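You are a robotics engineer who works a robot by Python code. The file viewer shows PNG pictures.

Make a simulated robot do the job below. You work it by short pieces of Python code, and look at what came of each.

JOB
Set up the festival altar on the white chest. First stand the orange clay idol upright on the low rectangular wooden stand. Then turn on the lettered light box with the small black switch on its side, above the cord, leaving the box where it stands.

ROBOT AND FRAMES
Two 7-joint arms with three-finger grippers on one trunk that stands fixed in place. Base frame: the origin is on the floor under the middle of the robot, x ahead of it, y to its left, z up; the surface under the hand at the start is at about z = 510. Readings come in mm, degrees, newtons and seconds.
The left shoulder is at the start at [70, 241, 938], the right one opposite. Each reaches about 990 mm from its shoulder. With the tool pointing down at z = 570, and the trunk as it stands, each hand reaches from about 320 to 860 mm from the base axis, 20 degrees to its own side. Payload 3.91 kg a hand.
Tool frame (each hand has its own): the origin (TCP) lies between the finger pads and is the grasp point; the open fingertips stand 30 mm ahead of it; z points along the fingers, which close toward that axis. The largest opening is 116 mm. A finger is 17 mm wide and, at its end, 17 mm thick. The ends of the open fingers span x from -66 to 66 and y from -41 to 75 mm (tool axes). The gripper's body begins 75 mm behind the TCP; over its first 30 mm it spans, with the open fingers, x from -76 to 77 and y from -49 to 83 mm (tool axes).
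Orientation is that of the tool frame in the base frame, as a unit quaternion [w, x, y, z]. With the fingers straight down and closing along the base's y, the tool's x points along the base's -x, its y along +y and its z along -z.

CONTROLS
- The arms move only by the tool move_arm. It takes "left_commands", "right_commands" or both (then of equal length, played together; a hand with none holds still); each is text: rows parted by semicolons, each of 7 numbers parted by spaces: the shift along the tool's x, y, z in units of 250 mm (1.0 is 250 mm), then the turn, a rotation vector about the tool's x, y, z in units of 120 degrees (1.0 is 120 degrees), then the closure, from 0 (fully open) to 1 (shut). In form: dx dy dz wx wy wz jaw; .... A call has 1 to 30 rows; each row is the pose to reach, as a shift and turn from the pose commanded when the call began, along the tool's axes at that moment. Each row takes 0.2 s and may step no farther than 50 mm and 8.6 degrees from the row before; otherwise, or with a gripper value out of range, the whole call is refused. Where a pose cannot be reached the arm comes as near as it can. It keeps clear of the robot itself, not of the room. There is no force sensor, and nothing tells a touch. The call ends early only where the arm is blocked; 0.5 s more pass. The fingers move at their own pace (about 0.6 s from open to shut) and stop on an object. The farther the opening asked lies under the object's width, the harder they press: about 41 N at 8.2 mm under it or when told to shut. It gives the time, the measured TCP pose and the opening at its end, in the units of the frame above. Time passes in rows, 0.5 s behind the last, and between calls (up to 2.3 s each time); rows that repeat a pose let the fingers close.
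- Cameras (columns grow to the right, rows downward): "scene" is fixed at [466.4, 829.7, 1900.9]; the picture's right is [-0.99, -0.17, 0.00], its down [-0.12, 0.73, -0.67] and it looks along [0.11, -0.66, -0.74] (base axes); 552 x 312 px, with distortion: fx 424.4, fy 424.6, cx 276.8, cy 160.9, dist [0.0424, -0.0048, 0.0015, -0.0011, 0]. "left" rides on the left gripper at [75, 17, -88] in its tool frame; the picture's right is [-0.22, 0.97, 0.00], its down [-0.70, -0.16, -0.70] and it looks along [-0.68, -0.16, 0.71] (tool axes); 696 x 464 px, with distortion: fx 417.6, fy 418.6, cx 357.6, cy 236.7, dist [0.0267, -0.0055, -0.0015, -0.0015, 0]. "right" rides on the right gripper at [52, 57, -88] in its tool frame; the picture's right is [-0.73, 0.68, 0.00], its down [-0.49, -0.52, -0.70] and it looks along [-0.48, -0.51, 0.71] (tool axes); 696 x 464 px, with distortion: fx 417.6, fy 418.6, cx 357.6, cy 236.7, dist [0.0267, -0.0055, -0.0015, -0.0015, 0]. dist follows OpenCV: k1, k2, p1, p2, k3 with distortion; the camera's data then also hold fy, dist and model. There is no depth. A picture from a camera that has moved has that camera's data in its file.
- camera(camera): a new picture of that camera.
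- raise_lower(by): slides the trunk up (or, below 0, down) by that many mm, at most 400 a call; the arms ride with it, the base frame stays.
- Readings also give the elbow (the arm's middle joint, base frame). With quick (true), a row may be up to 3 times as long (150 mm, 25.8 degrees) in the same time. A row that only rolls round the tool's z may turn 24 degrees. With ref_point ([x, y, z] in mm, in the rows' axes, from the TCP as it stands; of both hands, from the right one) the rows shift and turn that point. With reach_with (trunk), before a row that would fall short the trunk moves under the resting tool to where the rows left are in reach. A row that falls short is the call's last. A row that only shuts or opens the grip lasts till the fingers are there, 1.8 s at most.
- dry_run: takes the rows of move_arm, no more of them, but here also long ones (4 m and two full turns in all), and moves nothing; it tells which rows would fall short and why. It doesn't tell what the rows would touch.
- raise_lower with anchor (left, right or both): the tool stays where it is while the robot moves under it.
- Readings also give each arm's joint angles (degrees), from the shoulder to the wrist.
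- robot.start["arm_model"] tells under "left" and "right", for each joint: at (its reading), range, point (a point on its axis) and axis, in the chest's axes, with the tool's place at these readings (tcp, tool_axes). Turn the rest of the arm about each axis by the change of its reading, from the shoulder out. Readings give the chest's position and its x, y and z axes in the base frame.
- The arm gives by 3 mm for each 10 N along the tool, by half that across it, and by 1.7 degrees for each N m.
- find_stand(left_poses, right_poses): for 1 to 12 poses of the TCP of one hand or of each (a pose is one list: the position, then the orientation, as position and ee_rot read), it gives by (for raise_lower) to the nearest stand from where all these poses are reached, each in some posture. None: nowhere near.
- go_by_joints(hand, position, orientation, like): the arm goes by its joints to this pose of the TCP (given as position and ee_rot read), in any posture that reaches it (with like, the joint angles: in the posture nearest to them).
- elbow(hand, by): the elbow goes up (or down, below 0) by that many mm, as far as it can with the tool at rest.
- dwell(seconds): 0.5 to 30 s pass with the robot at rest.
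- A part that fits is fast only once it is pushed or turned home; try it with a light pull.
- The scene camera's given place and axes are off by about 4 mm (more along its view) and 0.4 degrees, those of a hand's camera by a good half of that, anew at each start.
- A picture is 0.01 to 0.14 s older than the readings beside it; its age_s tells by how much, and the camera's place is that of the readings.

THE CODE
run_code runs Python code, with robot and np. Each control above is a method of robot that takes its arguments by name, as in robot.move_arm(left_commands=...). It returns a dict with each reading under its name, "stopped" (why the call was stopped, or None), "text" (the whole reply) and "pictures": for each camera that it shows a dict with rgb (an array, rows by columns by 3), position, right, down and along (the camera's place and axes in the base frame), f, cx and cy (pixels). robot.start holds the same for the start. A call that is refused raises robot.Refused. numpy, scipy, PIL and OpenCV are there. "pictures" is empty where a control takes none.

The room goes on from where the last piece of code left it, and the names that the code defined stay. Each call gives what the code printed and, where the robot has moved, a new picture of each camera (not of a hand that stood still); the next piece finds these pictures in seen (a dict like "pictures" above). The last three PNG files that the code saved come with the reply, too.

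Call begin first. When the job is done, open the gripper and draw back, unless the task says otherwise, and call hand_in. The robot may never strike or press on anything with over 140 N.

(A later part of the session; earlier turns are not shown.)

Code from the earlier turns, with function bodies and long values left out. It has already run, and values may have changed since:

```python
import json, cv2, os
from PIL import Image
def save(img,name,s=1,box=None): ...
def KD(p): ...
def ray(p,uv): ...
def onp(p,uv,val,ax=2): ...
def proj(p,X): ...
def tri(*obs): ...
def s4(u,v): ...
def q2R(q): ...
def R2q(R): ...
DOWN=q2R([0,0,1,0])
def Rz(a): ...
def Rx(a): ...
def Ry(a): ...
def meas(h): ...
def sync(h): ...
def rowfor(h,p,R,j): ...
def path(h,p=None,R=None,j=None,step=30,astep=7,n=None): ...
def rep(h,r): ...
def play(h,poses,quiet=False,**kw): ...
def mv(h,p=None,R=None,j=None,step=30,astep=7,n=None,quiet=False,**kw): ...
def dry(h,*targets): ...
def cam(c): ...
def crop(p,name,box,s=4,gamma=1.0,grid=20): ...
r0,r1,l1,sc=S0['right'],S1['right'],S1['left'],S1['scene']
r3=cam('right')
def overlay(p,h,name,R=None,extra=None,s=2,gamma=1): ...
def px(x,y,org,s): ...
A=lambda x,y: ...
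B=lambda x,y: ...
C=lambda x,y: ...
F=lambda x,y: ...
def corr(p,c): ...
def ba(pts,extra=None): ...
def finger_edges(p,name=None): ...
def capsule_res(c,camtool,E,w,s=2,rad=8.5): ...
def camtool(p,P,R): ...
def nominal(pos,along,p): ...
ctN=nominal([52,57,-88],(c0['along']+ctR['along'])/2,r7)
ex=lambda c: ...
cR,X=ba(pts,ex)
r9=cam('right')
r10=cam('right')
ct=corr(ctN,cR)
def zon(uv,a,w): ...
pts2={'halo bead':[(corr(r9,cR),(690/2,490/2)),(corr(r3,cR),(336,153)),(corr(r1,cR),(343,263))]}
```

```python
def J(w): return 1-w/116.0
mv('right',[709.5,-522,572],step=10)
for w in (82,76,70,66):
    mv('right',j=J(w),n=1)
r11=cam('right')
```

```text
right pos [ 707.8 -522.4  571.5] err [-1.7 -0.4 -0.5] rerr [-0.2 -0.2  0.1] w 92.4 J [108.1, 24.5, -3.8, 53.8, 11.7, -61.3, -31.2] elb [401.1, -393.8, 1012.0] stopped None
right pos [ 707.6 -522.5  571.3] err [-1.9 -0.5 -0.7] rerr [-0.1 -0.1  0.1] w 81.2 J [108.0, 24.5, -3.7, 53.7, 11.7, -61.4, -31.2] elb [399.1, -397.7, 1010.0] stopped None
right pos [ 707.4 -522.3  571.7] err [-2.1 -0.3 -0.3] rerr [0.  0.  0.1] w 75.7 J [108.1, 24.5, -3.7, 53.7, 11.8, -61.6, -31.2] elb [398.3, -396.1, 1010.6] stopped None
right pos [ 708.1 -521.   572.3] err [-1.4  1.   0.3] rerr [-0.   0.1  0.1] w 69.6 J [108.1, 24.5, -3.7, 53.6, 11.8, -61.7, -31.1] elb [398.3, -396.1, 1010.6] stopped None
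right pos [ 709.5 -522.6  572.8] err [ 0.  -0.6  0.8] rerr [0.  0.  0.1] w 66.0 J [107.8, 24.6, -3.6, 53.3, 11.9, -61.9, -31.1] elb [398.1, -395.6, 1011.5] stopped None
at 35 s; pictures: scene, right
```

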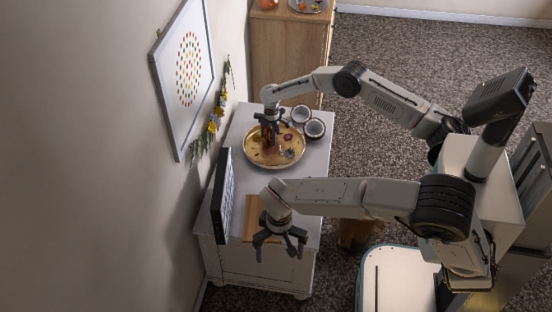

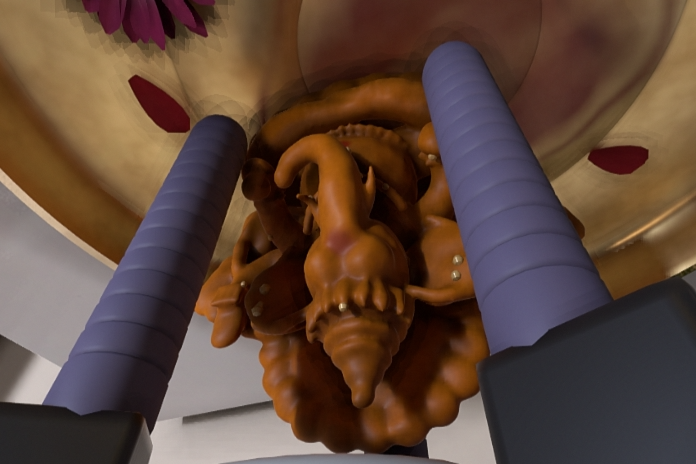

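```python
for w in (62.5,59):
    mv('right',j=J(w),n=1)
r12=cam('right')
crop(cam('left'),'b.png',(130,290,300,464),5)
```

```text
right pos [ 709.4 -522.4  572.9] err [-0.1 -0.4  0.9] rerr [0.1 0.  0.1] w 65.6 J [108.0, 24.6, -3.6, 53.4, 11.9, -61.8, -31.1] elb [397.6, -398.6, 1008.7] stopped None
right pos [ 709.4 -522.3  572.9] err [-0.1 -0.3  0.9] rerr [0.1 0.  0.1] w 65.6 J [108.0, 24.6, -3.6, 53.5, 11.9, -61.7, -31.1] elb [397.6, -398.6, 1008.7] stopped None
at 37 s; pictures: scene, b.png
```

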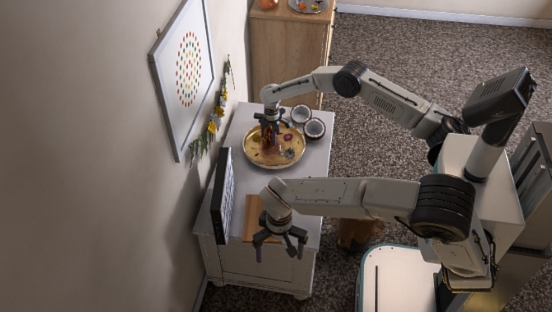

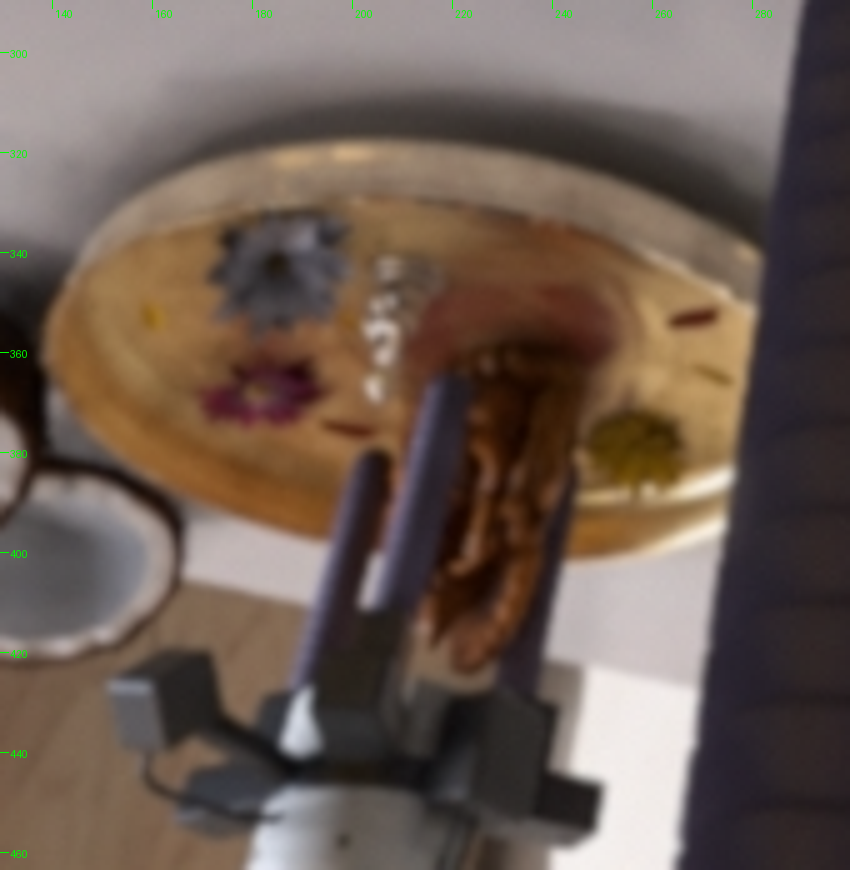

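```python
def idol_shift(a,b,boxes=((320,215,400,330),(330,320,400,410),(280,100,400,200),(215,260,300,350))):
    out=[]
    for x0,y0,x1,y1 in boxes:
        ga=cv2.cvtColor(a['rgb'],cv2.COLOR_RGB2GRAY).astype(np.float32); gb=cv2.cvtColor(b['rgb'],cv2.COLOR_RGB2GRAY).astype(np.float32)
        hp=lambda g: np.log(cv2.GaussianBlur(g,(0,0),1)+8)-cv2.GaussianBlur(np.log(g+8),(0,0),6)
        ga,gb=hp(ga),hp(gb); m=30
        res=cv2.matchTemplate(gb[y0-m:y1+m,x0-m:x1+m],ga[y0:y1,x0:x1],cv2.TM_CCOEFF_NORMED)
        _,v,_,loc=cv2.minMaxLoc(res); out.append((loc[0]-m,loc[1]-m,round(v,2)))
    return out
mv('right',[709.5,-522,592],step=5)
r13=cam('right'); print(idol_shift(r11,r12),idol_shift(r12,r13))
crop(cam('left'),'b.png',(130,290,300,464),5)
```

```text
right pos [ 708.6 -522.1  593.1] err [-0.9 -0.1  1.1] rerr [0.2 0.2 0. ] w 65.6 J [110.6, 24.5, -4.2, 55.0, 11.7, -63.0, -30.4] elb [395.1, -395.7, 1024.6] stopped None
[(0, 0, 0.99), (0, 0, 0.99), (0, 0, 0.99), (0, 0, 0.99)] [(0, 0, 1.0), (0, 0, 1.0), (0, 0, 0.99), (0, 0, 0.99)]
at 38 s; pictures: scene, right, b.png
```

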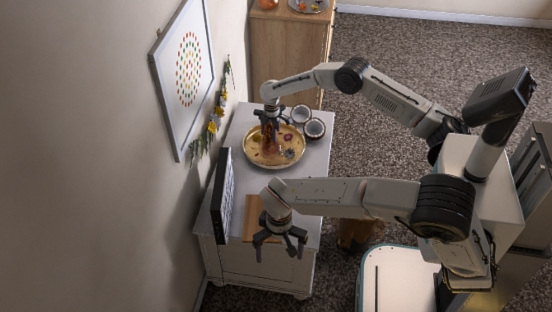

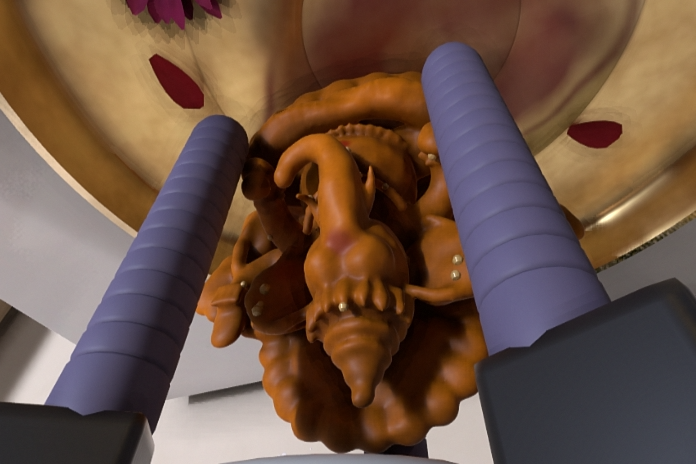

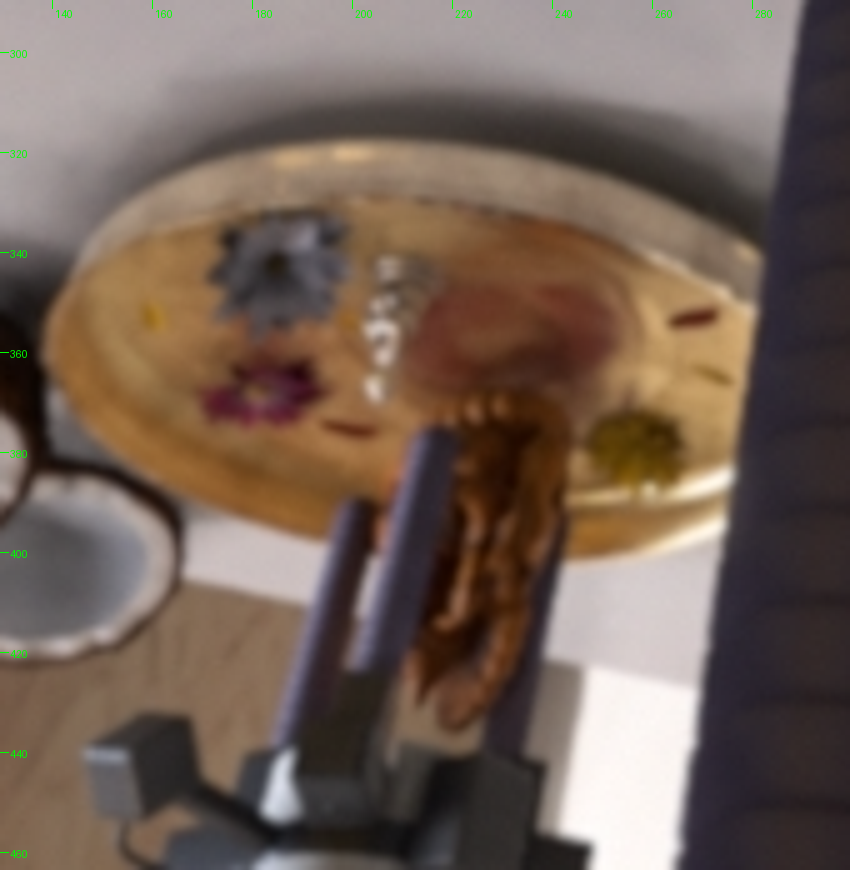

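```python
mv('right',[709.5,-522,680],step=12)
mv('right',[653.5,-95,680],Rz(38)*DOWN,step=20)
r14=cam('right'); print(idol_shift(r12,r14))
RL=Rx(-35)*Rz(-77)*DOWN
dry('left',([620,220,750],RL),([650,190,570],RL))
```

```text
right pos [ 708.9 -520.6  680.9] err [-0.6  1.4  0.9] rerr [0.2 0.2 0. ] w 65.6 J [120.4, 24.0, -6.3, 58.6, 11.9, -69.7, -27.2] elb [378.0, -394.7, 1080.3] stopped None
right pos [652.2 -94.  679.4] err [-1.3  1.  -0.6] rerr [-0.  -0.3  0.1] w 65.6 J [132.9, -11.3, 9.0, 87.0, 14.9, -51.8, -11.0] elb [356.1, -161.4, 1161.5] stopped None
[(0, 0, 0.93), (0, 0, 0.89), (0, 0, 0.96), (0, 0, 0.85)]
every row is in reach
at 45 s; pictures: scene, right
```

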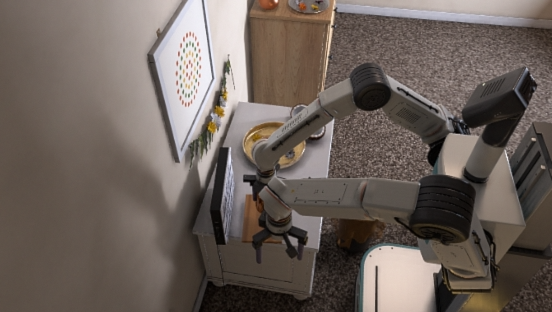

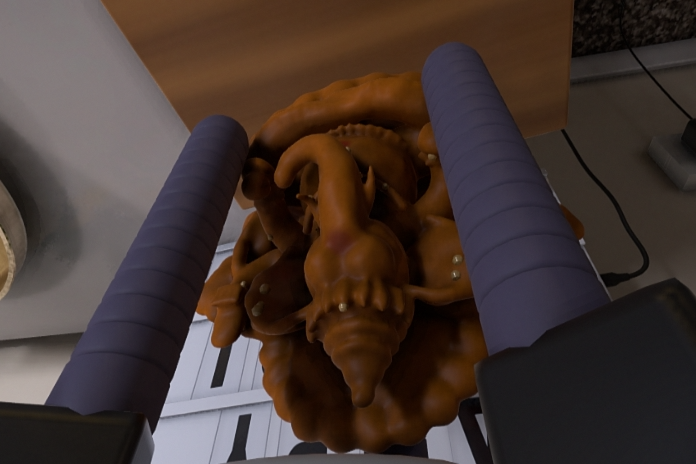

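```python
mv('left',[620,220,750],RL)
mv('left',[650,170,560],RL)
mv('right',[653.5,-95,615],step=12)
l2=cam('left')
def flip(p,name,box=None,s=2,gamma=1):
    img=(255*(p['rgb']/255.)**gamma).astype(np.uint8)
    im=Image.fromarray(img)
    if box: im=im.crop(box)
    im.resize((im.width*s,im.height*s),Image.BICUBIC).rotate(180).save(name)
flip(l2,'a.png',gamma=0.7)
```

```text
left pos [619.  220.3 750.3] err [-1.   0.3  0.3] rerr [-0.1 -0.1  0.2] w 116.2 J [132.1, 46.0, 30.6, 96.6, -6.7, -60.4, -53.4] elb [288.6, 496.1, 1095.9] stopped None
left pos [649.7 170.5 560.6] err [-0.3  0.5  0.6] rerr [-0.  -0.2  0.3] w 116.2 J [105.0, 36.3, 37.4, 84.1, -8.0, -44.9, -67.6] elb [375.8, 443.7, 991.3] stopped None
right pos [652.6 -94.8 614.8] err [-0.9  0.2 -0.2] rerr [-0.1 -0.   0.2] w 65.6 J [125.8, -12.2, 7.7, 85.2, 12.8, -45.7, -12.6] elb [384.3, -157.8, 1123.9] stopped None
at 51 s; pictures: scene, right, left, a.png
```

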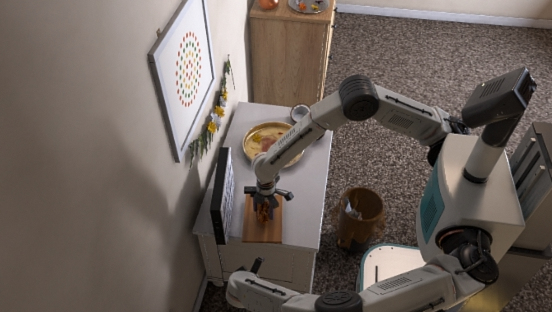

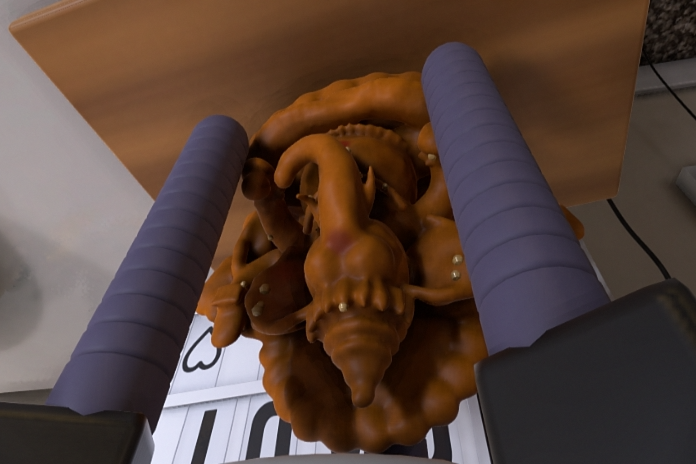

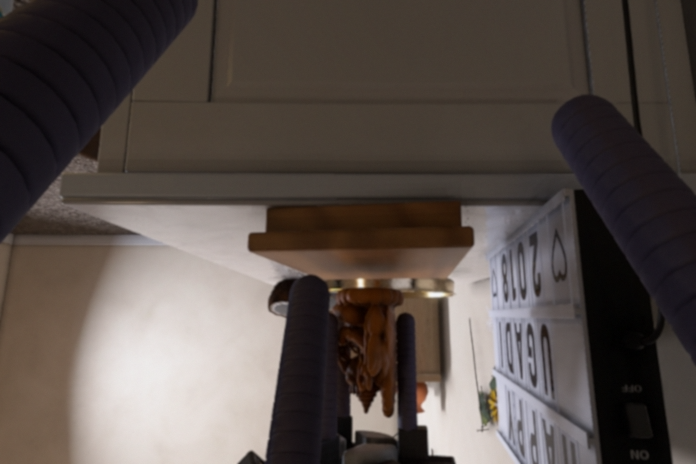

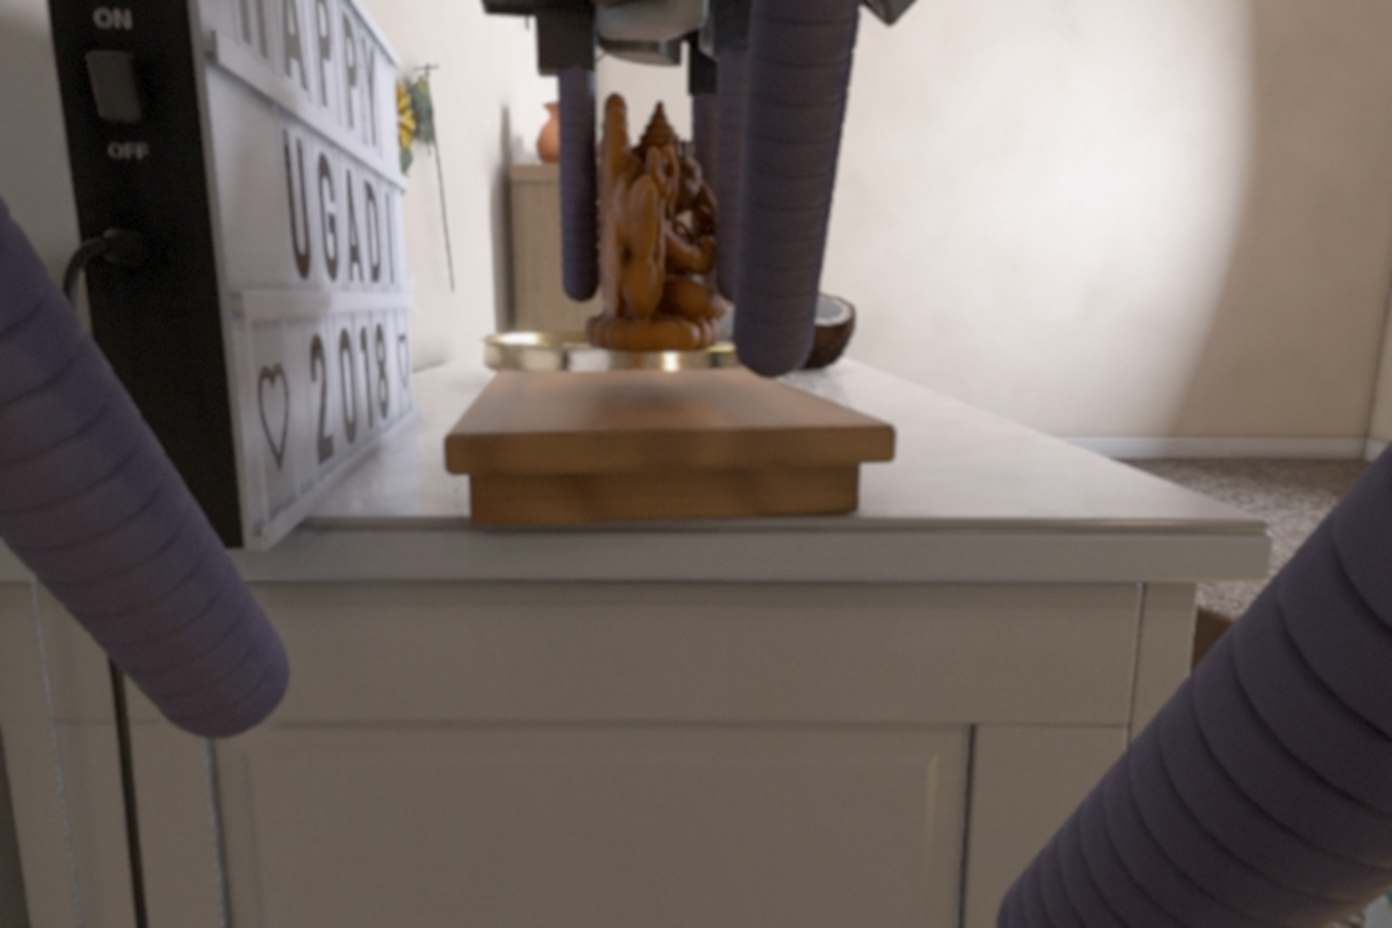

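```python
fl=lambda x,y,s=2:(696-x/s-.5,464-y/s-.5)
print('idol bottom',onp(l2,fl(655,351),-55,1),'stand near edge',onp(l2,fl(670,428),15,1),'far edge',onp(l2,fl(620,371),-202,1))
mv('right',[653.5,-95,601],step=4)
l3=cam('left'); flip(l3,'a.png',(290,230,450,350),6,0.7)
print(idol_shift(r14,cam('right')))
```

```text
idol bottom [659. -55. 567.] stand near edge [652.2  15.  546.5] far edge [ 683.8 -202.   546.2]
right pos [652.8 -92.9 601.5] err [-0.7  2.1  0.5] rerr [-0.2 -0.1  0.1] w 65.6 J [124.1, -12.4, 7.4, 84.5, 12.4, -44.5, -12.9] elb [386.8, -157.5, 1113.1] stopped None
[(0, 0, 1.0), (0, 0, 0.99), (0, 0, 0.99), (0, 0, 0.96)]
at 53 s; pictures: scene, right, a.png
```

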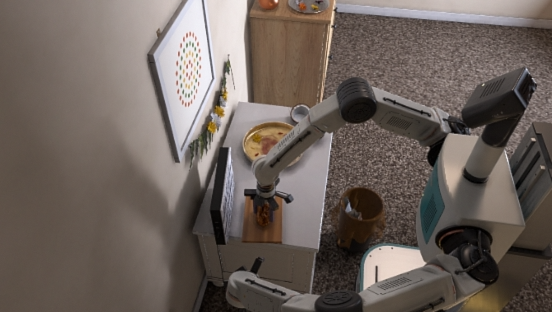

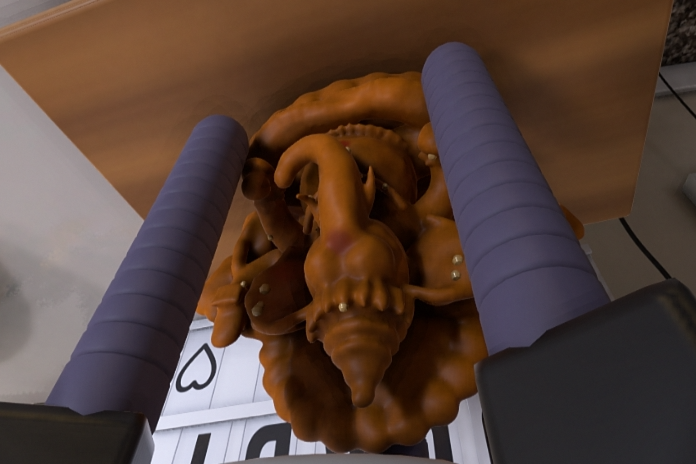

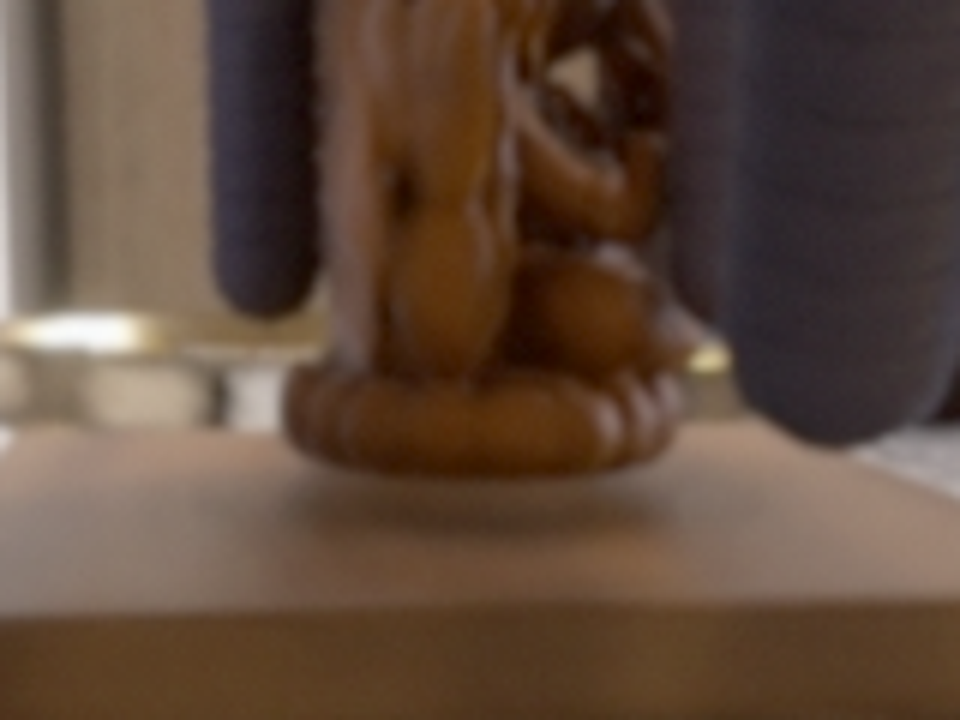

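```python
def track(a,b,box,m=20):
    x0,y0,x1,y1=box
    ga=cv2.cvtColor(a['rgb'],cv2.COLOR_RGB2GRAY).astype(np.float32); gb=cv2.cvtColor(b['rgb'],cv2.COLOR_RGB2GRAY).astype(np.float32)
    res=cv2.matchTemplate(gb[y0-m:y1+m,x0-m:x1+m],ga[y0:y1,x0:x1],cv2.TM_CCOEFF_NORMED)
    _,v,_,(x,y)=cv2.minMaxLoc(res)
    sub=lambda a,b,c:0.5*(a-c)/(a-2*b+c)
    try: return round(float(x-m+sub(*res[y,x-1:x+2])),2),round(float(y-m+sub(*res[y-1:y+2,x])),2),round(v,2)
    except Exception: return x-m,y-m,v
for z in (598,596,594.5,593):
    mv('right',[653.5,-95,z],n=2)
    q=cam('left'); print(z,track(l3,q,(355,310,395,390)),track(l3,q,(430,220,480,270)),idol_shift(r14,cam('right')))
flip(q,'a.png',(290,230,450,350),6,0.7)
```

```text
right pos [651.9 -93.9 597.8] err [-1.6  1.1 -0.2] rerr [-0.2 -0.1  0.1] w 65.6 J [123.8, -12.4, 7.3, 84.5, 12.3, -44.2, -12.9] elb [388.7, -156.9, 1112.7] stopped None
598 (-0.43, -1.18, 0.94) (-0.03, -0.05, 1.0) [(0, 0, 0.99), (0, 0, 0.99), (0, 0, 0.99), (0, 0, 0.96)]
right pos [651.9 -95.  596.8] err [-1.6  0.   0.8] rerr [-0.2 -0.1  0.2] w 65.6 J [123.6, -12.4, 7.3, 84.5, 12.3, -44.0, -13.0] elb [386.9, -154.7, 1110.0] stopped None
596 (-0.8, -6.51, 0.85) (-0.02, 0.03, 1.0) [(0, 0, 1.0), (0, 0, 0.99), (0, 0, 0.99), (0, 0, 0.96)]
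right pos [651.7 -94.4 595.2] err [-1.8  0.6  0.7] rerr [-0.2 -0.1  0.1] w 65.6 J [123.5, -12.4, 7.3, 84.5, 12.2, -43.9, -13.0] elb [388.8, -155.6, 1111.3] stopped None
594.5 (-0.94, -7.26, 0.86) (-0.01, -0.08, 1.0) [(0, 0, 0.99), (0, 0, 0.99), (0, 0, 0.99), (0, 0, 0.96)]
right pos [653.3 -93.1 595.7] err [-0.2  1.9  2.7] rerr [-0.1 -0.1  0.3] w 65.6 J [123.3, -12.3, 7.3, 84.3, 12.3, -43.9, -13.2] elb [389.5, -158.6, 1109.0] stopped None
593 (0.05, -7.86, 0.88) (0.0, -0.3, 1.0) [(0, 0, 1.0), (0, 0, 0.99), (0, 0, 0.99), (0, 0, 0.96)]
at 55 s; pictures: scene, right, a.png
```

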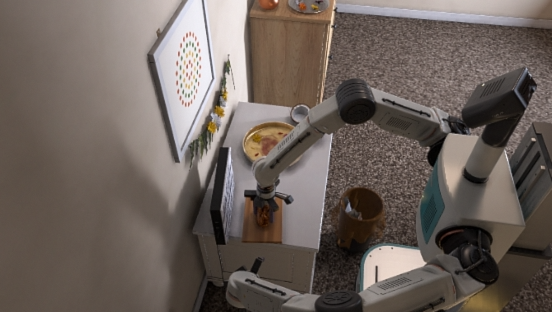

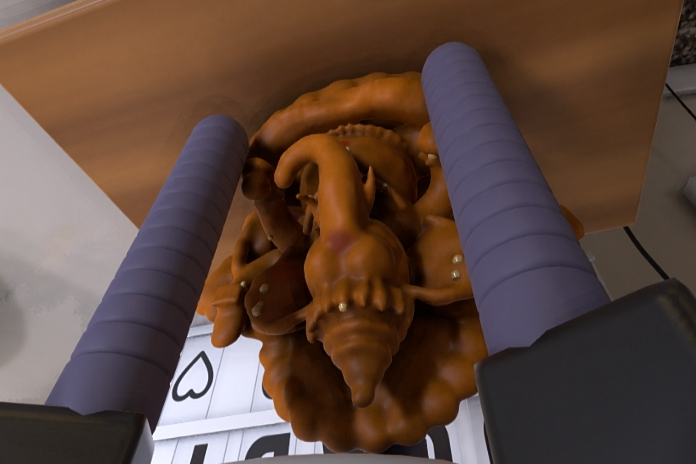

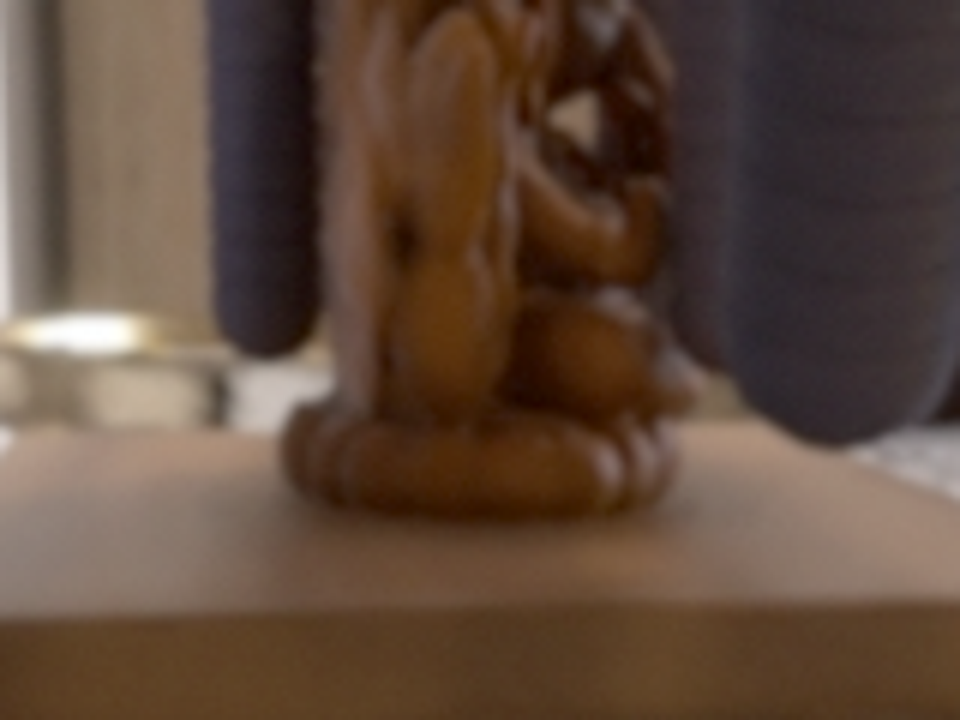

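```python
mv('right',[653.5,-95,594],n=1)
for w in (64,69,80,96):
    mv('right',j=J(w),n=1,quiet=True)
q2=cam('left'); print(track(q,q2,(355,305,395,385)))
mv('right',[653.5,-95,720],step=12)
q3=cam('left'); print(track(q,q3,(355,305,395,385)))
flip(q3,'a.png',(230,180,530,440),4,0.7)
```

```text
right pos [653.3 -93.2 595.7] err [-0.2  1.8  1.7] rerr [ 0.1 -0.1  0.1] w 65.6 J [123.3, -12.3, 7.3, 84.3, 12.3, -44.0, -13.1] elb [389.5, -158.6, 1109.0] stopped None
(-0.2, 0.07, 0.96)
right pos [651.8 -93.7 720.8] err [-1.7  1.3  0.8] rerr [-0.1  0.1  0.1] w 95.5 J [136.7, -10.0, 10.1, 86.9, 15.3, -56.9, -8.9] elb [341.1, -172.2, 1181.5] stopped None
(-0.21, 0.38, 0.9)
at 61 s; pictures: scene, right, a.png
```

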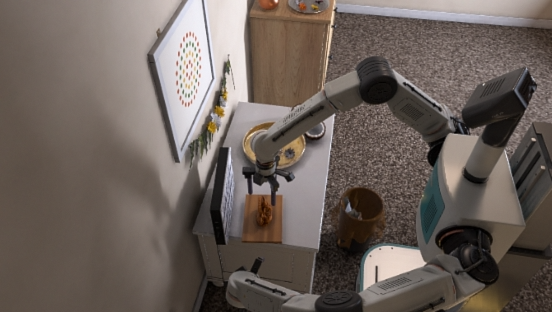

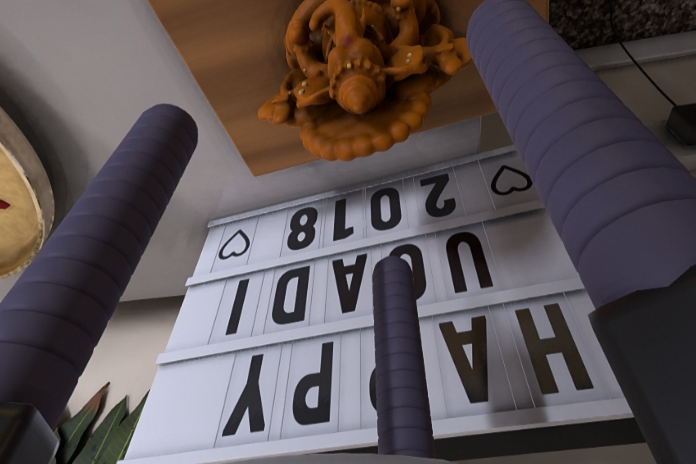

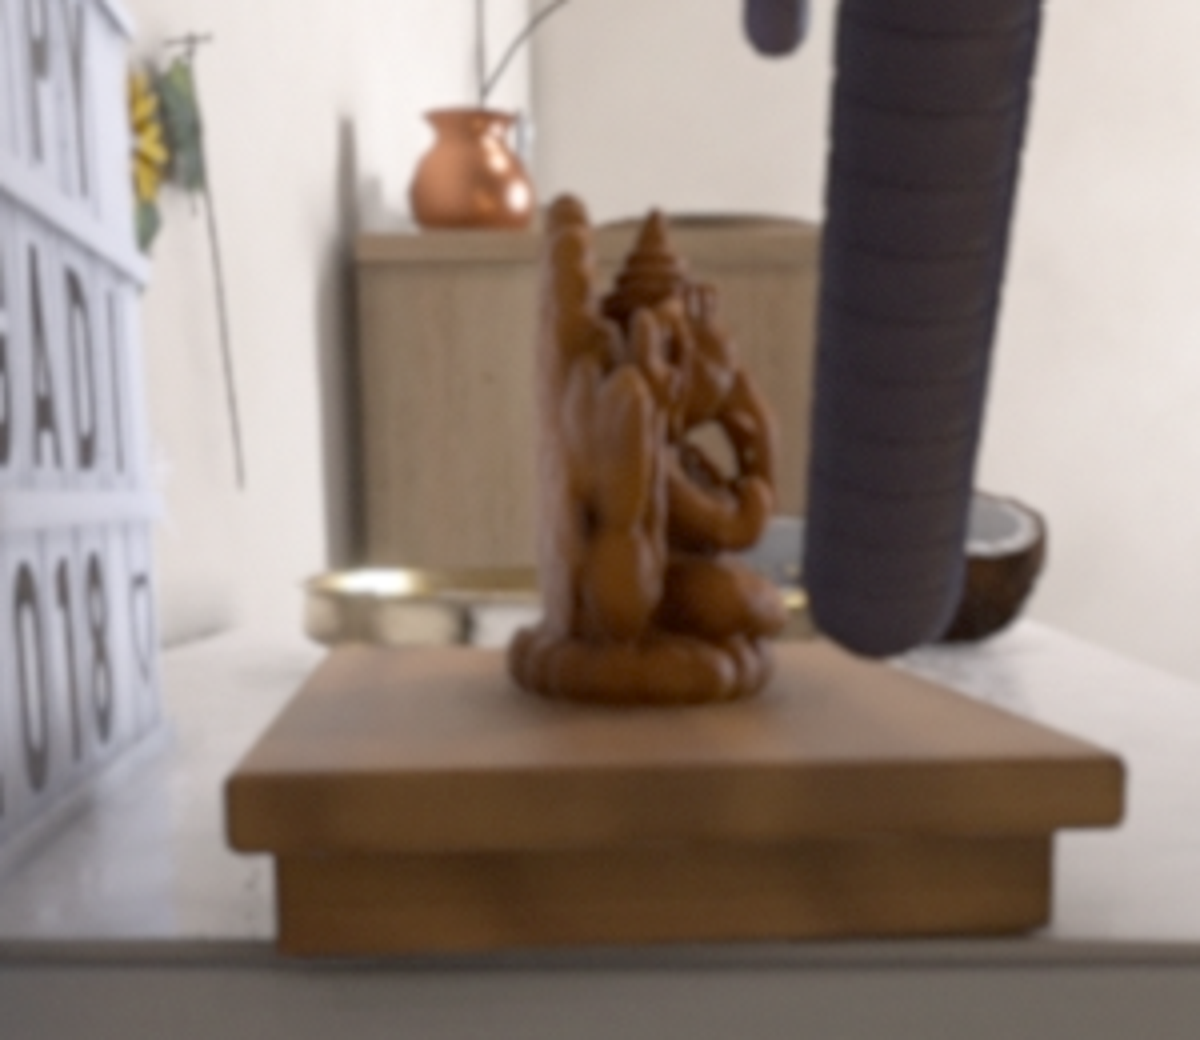

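```python
mv('right',[600,-200,790],Rz(45)*DOWN,j=0)
RL2=Rz(8.5)*Rx(-35)*Rz(-77)*DOWN
dry('left',([760,170,610],RL2),([790,150,610],RL2))
mv('left',[740,160,610],RL2)
la=cam('left'); Pa=meas('left')
mv('left',[800,160,610],RL2)
lb=cam('left'); Pb=meas('left')
crop(la,'a.png',(330,120,560,464),3,0.55)
crop(lb,'b.png',(230,120,460,464),3,0.55)
```

```text
right pos [ 599.  -199.9  791.3] err [-1.   0.1  1.3] rerr [ 0.  -0.4  0. ] w 116.0 J [150.9, 0.7, 6.1, 101.7, 10.5, -57.1, -21.7] elb [277.6, -242.7, 1244.9] stopped None
every row is in reach
left pos [739.  160.3 612.8] err [-1.   0.3  2.8] rerr [-0.1 -0.3 -0. ] w 116.2 J [104.7, 29.1, 39.6, 69.4, -1.4, -51.6, -58.8] elb [397.3, 404.0, 998.9] stopped None
left pos [798.2 160.4 611.7] err [-1.8  0.4  1.7] rerr [-0.1 -0.1 -0. ] w 116.2 J [96.5, 21.4, 43.5, 47.9, 4.6, -64.7, -57.2] elb [424.3, 353.7, 955.8] stopped None
at 64 s; pictures: scene, right, left, a.png, b.png
```

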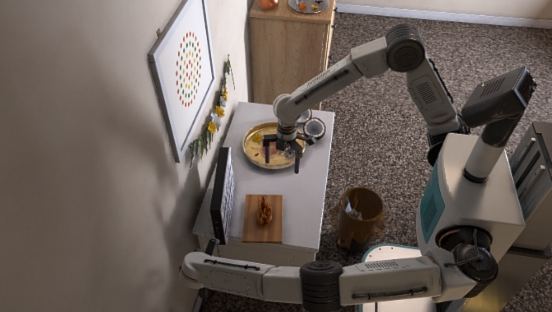

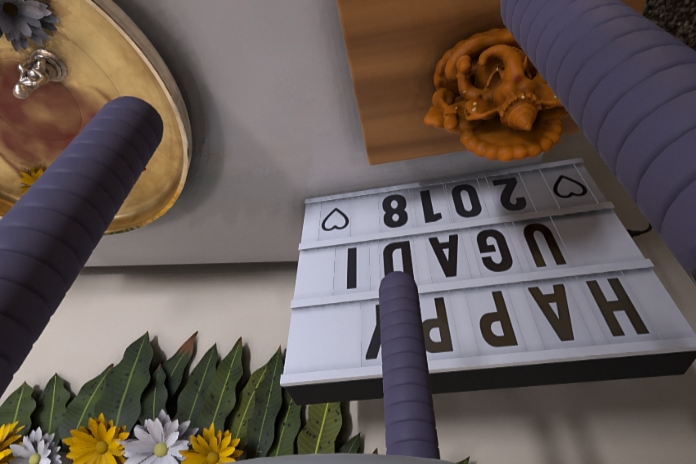

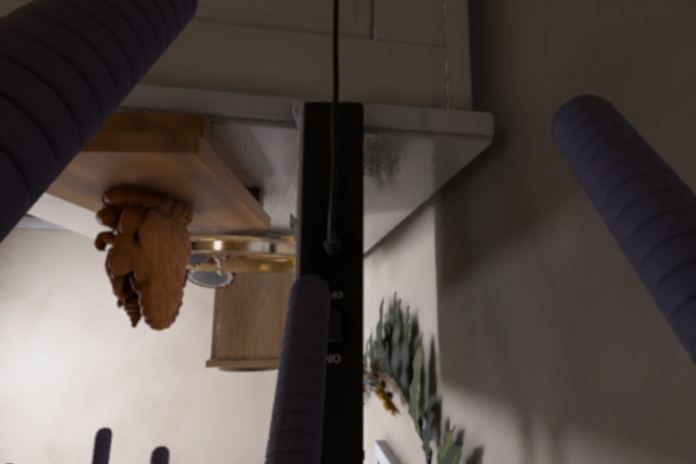

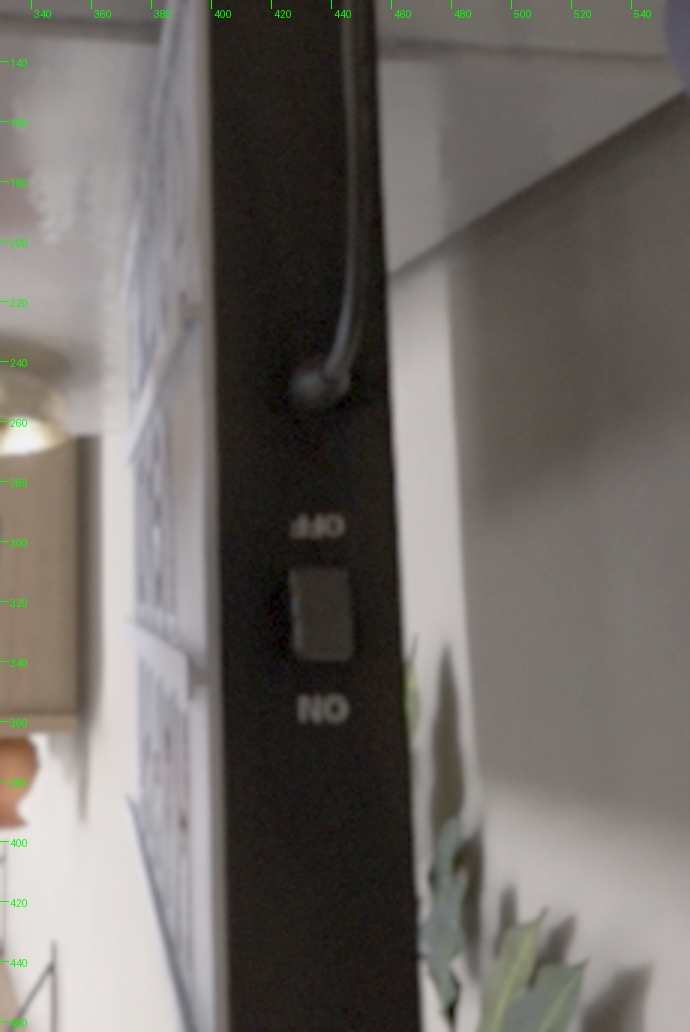

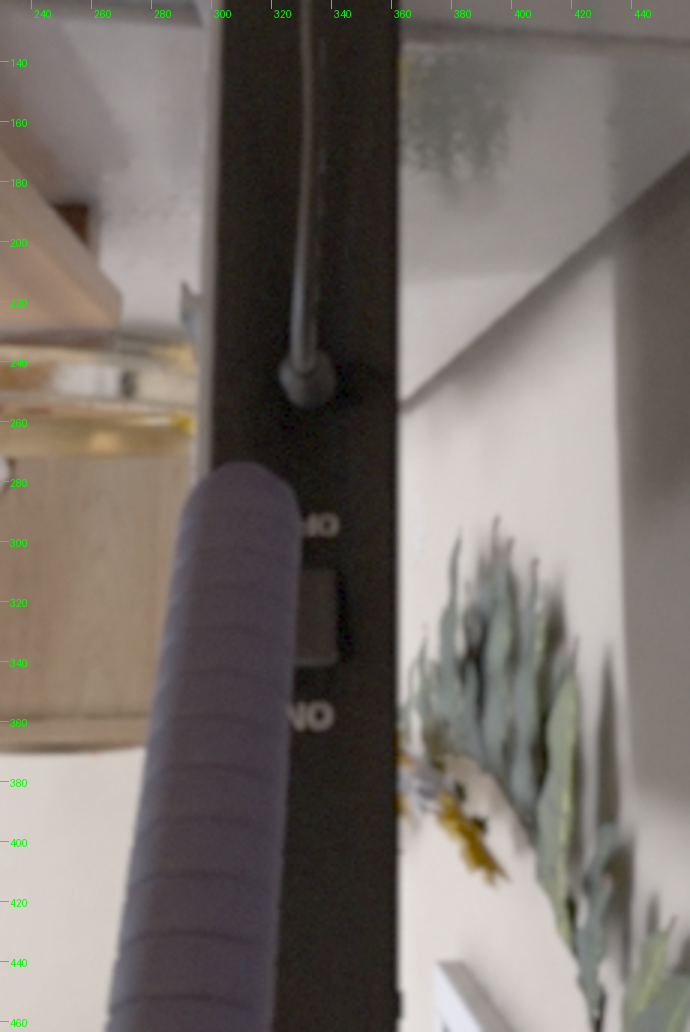

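```python
RL3=Rz(60)*Rx(-35)*Rz(-77)*DOWN
dry('left',([720,170,625],RL2),([690,130,625],RL3))
mv('left',[720,180,625],RL2)
mv('left',[690,130,625],RL3)
lc=cam('left'); Pc=meas('left')
u,v=proj(lc,[800,37,630])[0]; print(u,v)
crop(lc,'a.png',(int(u)-70,int(v)-90,int(u)+70,int(v)+70),6,0.55,grid=10)
```

```text
every row is in reach
left pos [719.8 181.  624.7] err [-0.2  1.  -0.3] rerr [-0.  -0.4  0.1] w 116.2 J [108.1, 33.6, 38.7, 75.4, -4.3, -50.5, -58.2] elb [382.2, 429.2, 1010.6] stopped None
left pos [688.5 129.7 625.6] err [-1.5 -0.3  0.6] rerr [-0.3 -0.1  0.3] w 116.2 J [126.9, 12.2, 15.7, 103.7, 2.3, 6.1, -27.5] elb [375.9, 315.2, 1130.6] stopped None
312.1204924427705 276.7749618803221
at 68 s; pictures: scene, left, a.png
```

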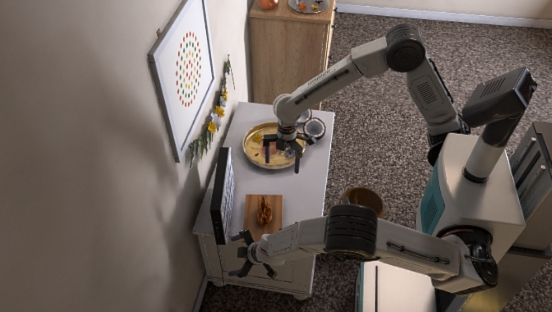

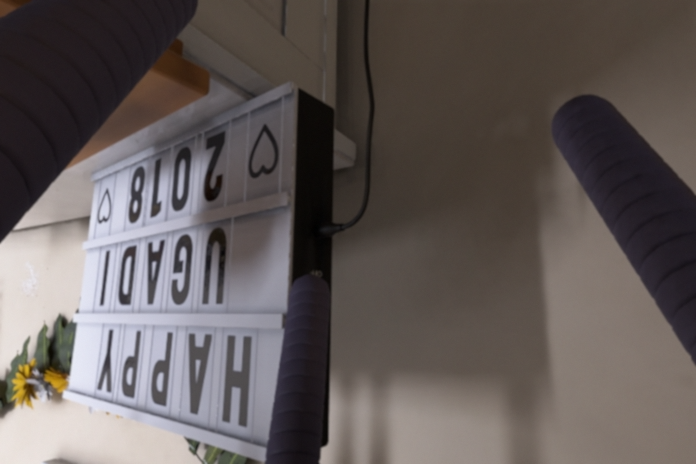

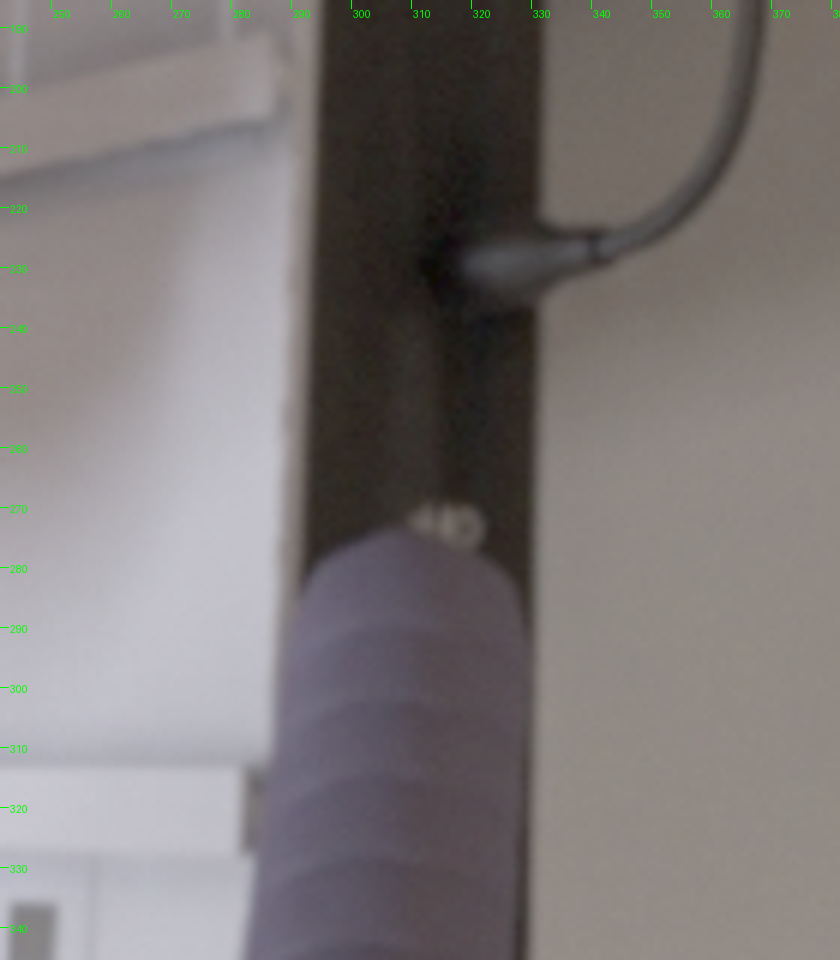

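```python
mv('left',[685,90,650],RL3)
lc=cam('left'); Pc=meas('left')
u,v=proj(lc,[800,37,635])[0]; print(u,v)
crop(lc,'a.png',(int(u)-70,int(v)-90,int(u)+70,int(v)+70),6,0.55,grid=10)
```

```text
left pos [685.7  89.7 652.6] err [ 0.7 -0.3  2.6] rerr [-0.3 -0.1  0.2] w 116.2 J [130.7, 5.9, 16.5, 104.7, 6.4, 5.0, -23.9] elb [371.2, 269.8, 1155.9] stopped None
376.91667375513043 237.8652867321489
at 68 s; pictures: scene, left, a.png
```

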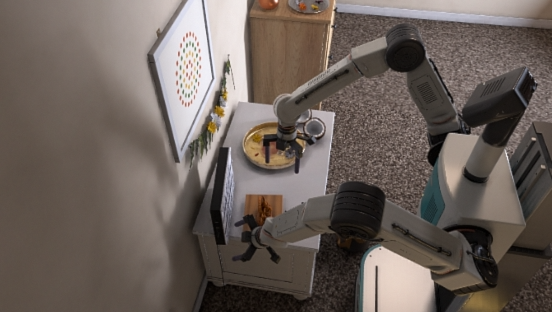

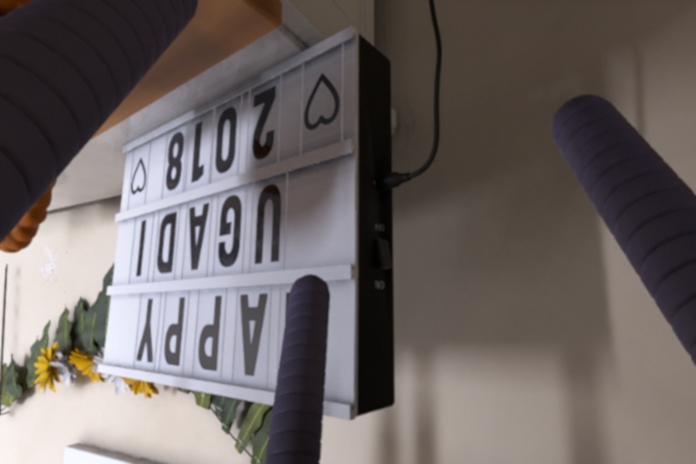

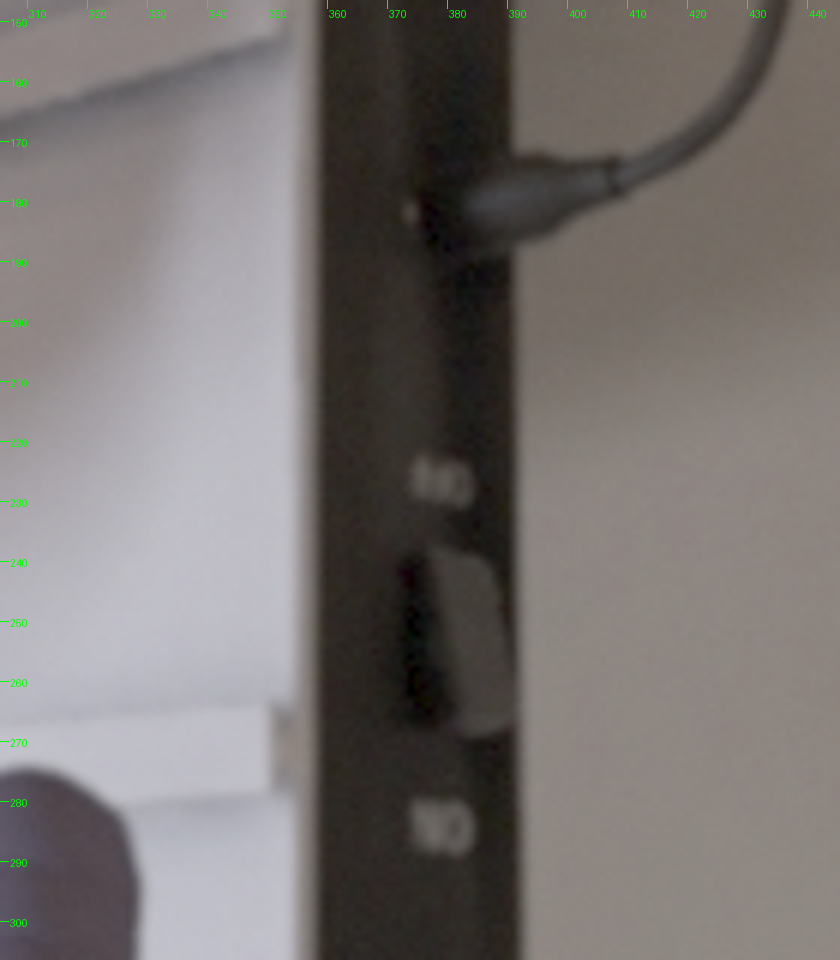

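```python
crop(lc,'a.png',(250,250,370,400),6,0.6,grid=10)
crop(lc,'b.png',(530,80,696,330),4,0.6,grid=10)
crop(la,'c.png',(0,0,240,260),4,0.6,grid=10)
LA=lambda x,y:px(x,y,(330,120),3); LB=lambda x,y:px(x,y,(230,120),3); LC=lambda x,y:px(x,y,(306,147),6)
ptsL={'ON':[(la,LA(323,710)),(lc,LC(443,828)),(l2,fl(113,18))],
'OFF':[(la,LA(318,526)),(lc,LC(442,483)),(l2,fl(128,151))],
'rk bot front':[(la,LA(293,569)),(lc,LC(430,547)),(l2,fl(140,121))],
'rk bot back':[(la,LA(346,569)),(lc,LC(492,560)),(lb,LB(335,569)),(l2,fl(100,121))],
'rk top back':[(la,LA(353,659)),(lc,LC(516,722)),(lb,LB(338,665)),(l2,fl(86,50))],
'rk top front':[(la,LA(298,659)),(lc,LC(458,738)),(l2,fl(128,52))],
'side bot back':[(lb,(363,102.5)),(lc,(389.5,61))],
'side bot front':[(lb,(303,102)),(lc,(358,34))],
}
for k,v in ptsL.items(): print(k,tri(*v))
print('top corners',tri((l1,(496,348)),(lc,(394.5,404))),tri((l1,(464,342)),(lc,(352,419))))
```

```text
ON (array([803.7,  36.7, 662.7]), [0.4, 0.8, 0.6])
OFF (array([804.2,  36.7, 628.4]), [0.3, 0.7, 0.5])
rk bot front (array([798.5,  38.3, 636.2]), [0.6, 1.0, 0.4])
rk bot back (array([807.7,  40.6, 635.9]), [1.1, 0.8, 0.7, 0.4])
rk top back (array([807.7,  43.1, 652.6]), [0.7, 1.2, 0.3, 0.8])
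rk top front (array([798.3,  40.8, 653.6]), [0.3, 0.3, 0.1])
side bot back (array([820.3,  37.1, 510.7]), [0.1, 0.1])
side bot front (array([784.1,  33.4, 511.7]), [0.3, 0.3])
top corners (array([818.8,  37.3, 730. ]), [0.7, 0.7]) (array([783.6,  30.2, 731.7]), [0.0, 0.0])
at 68 s; pictures: a.png, b.png, c.png
```

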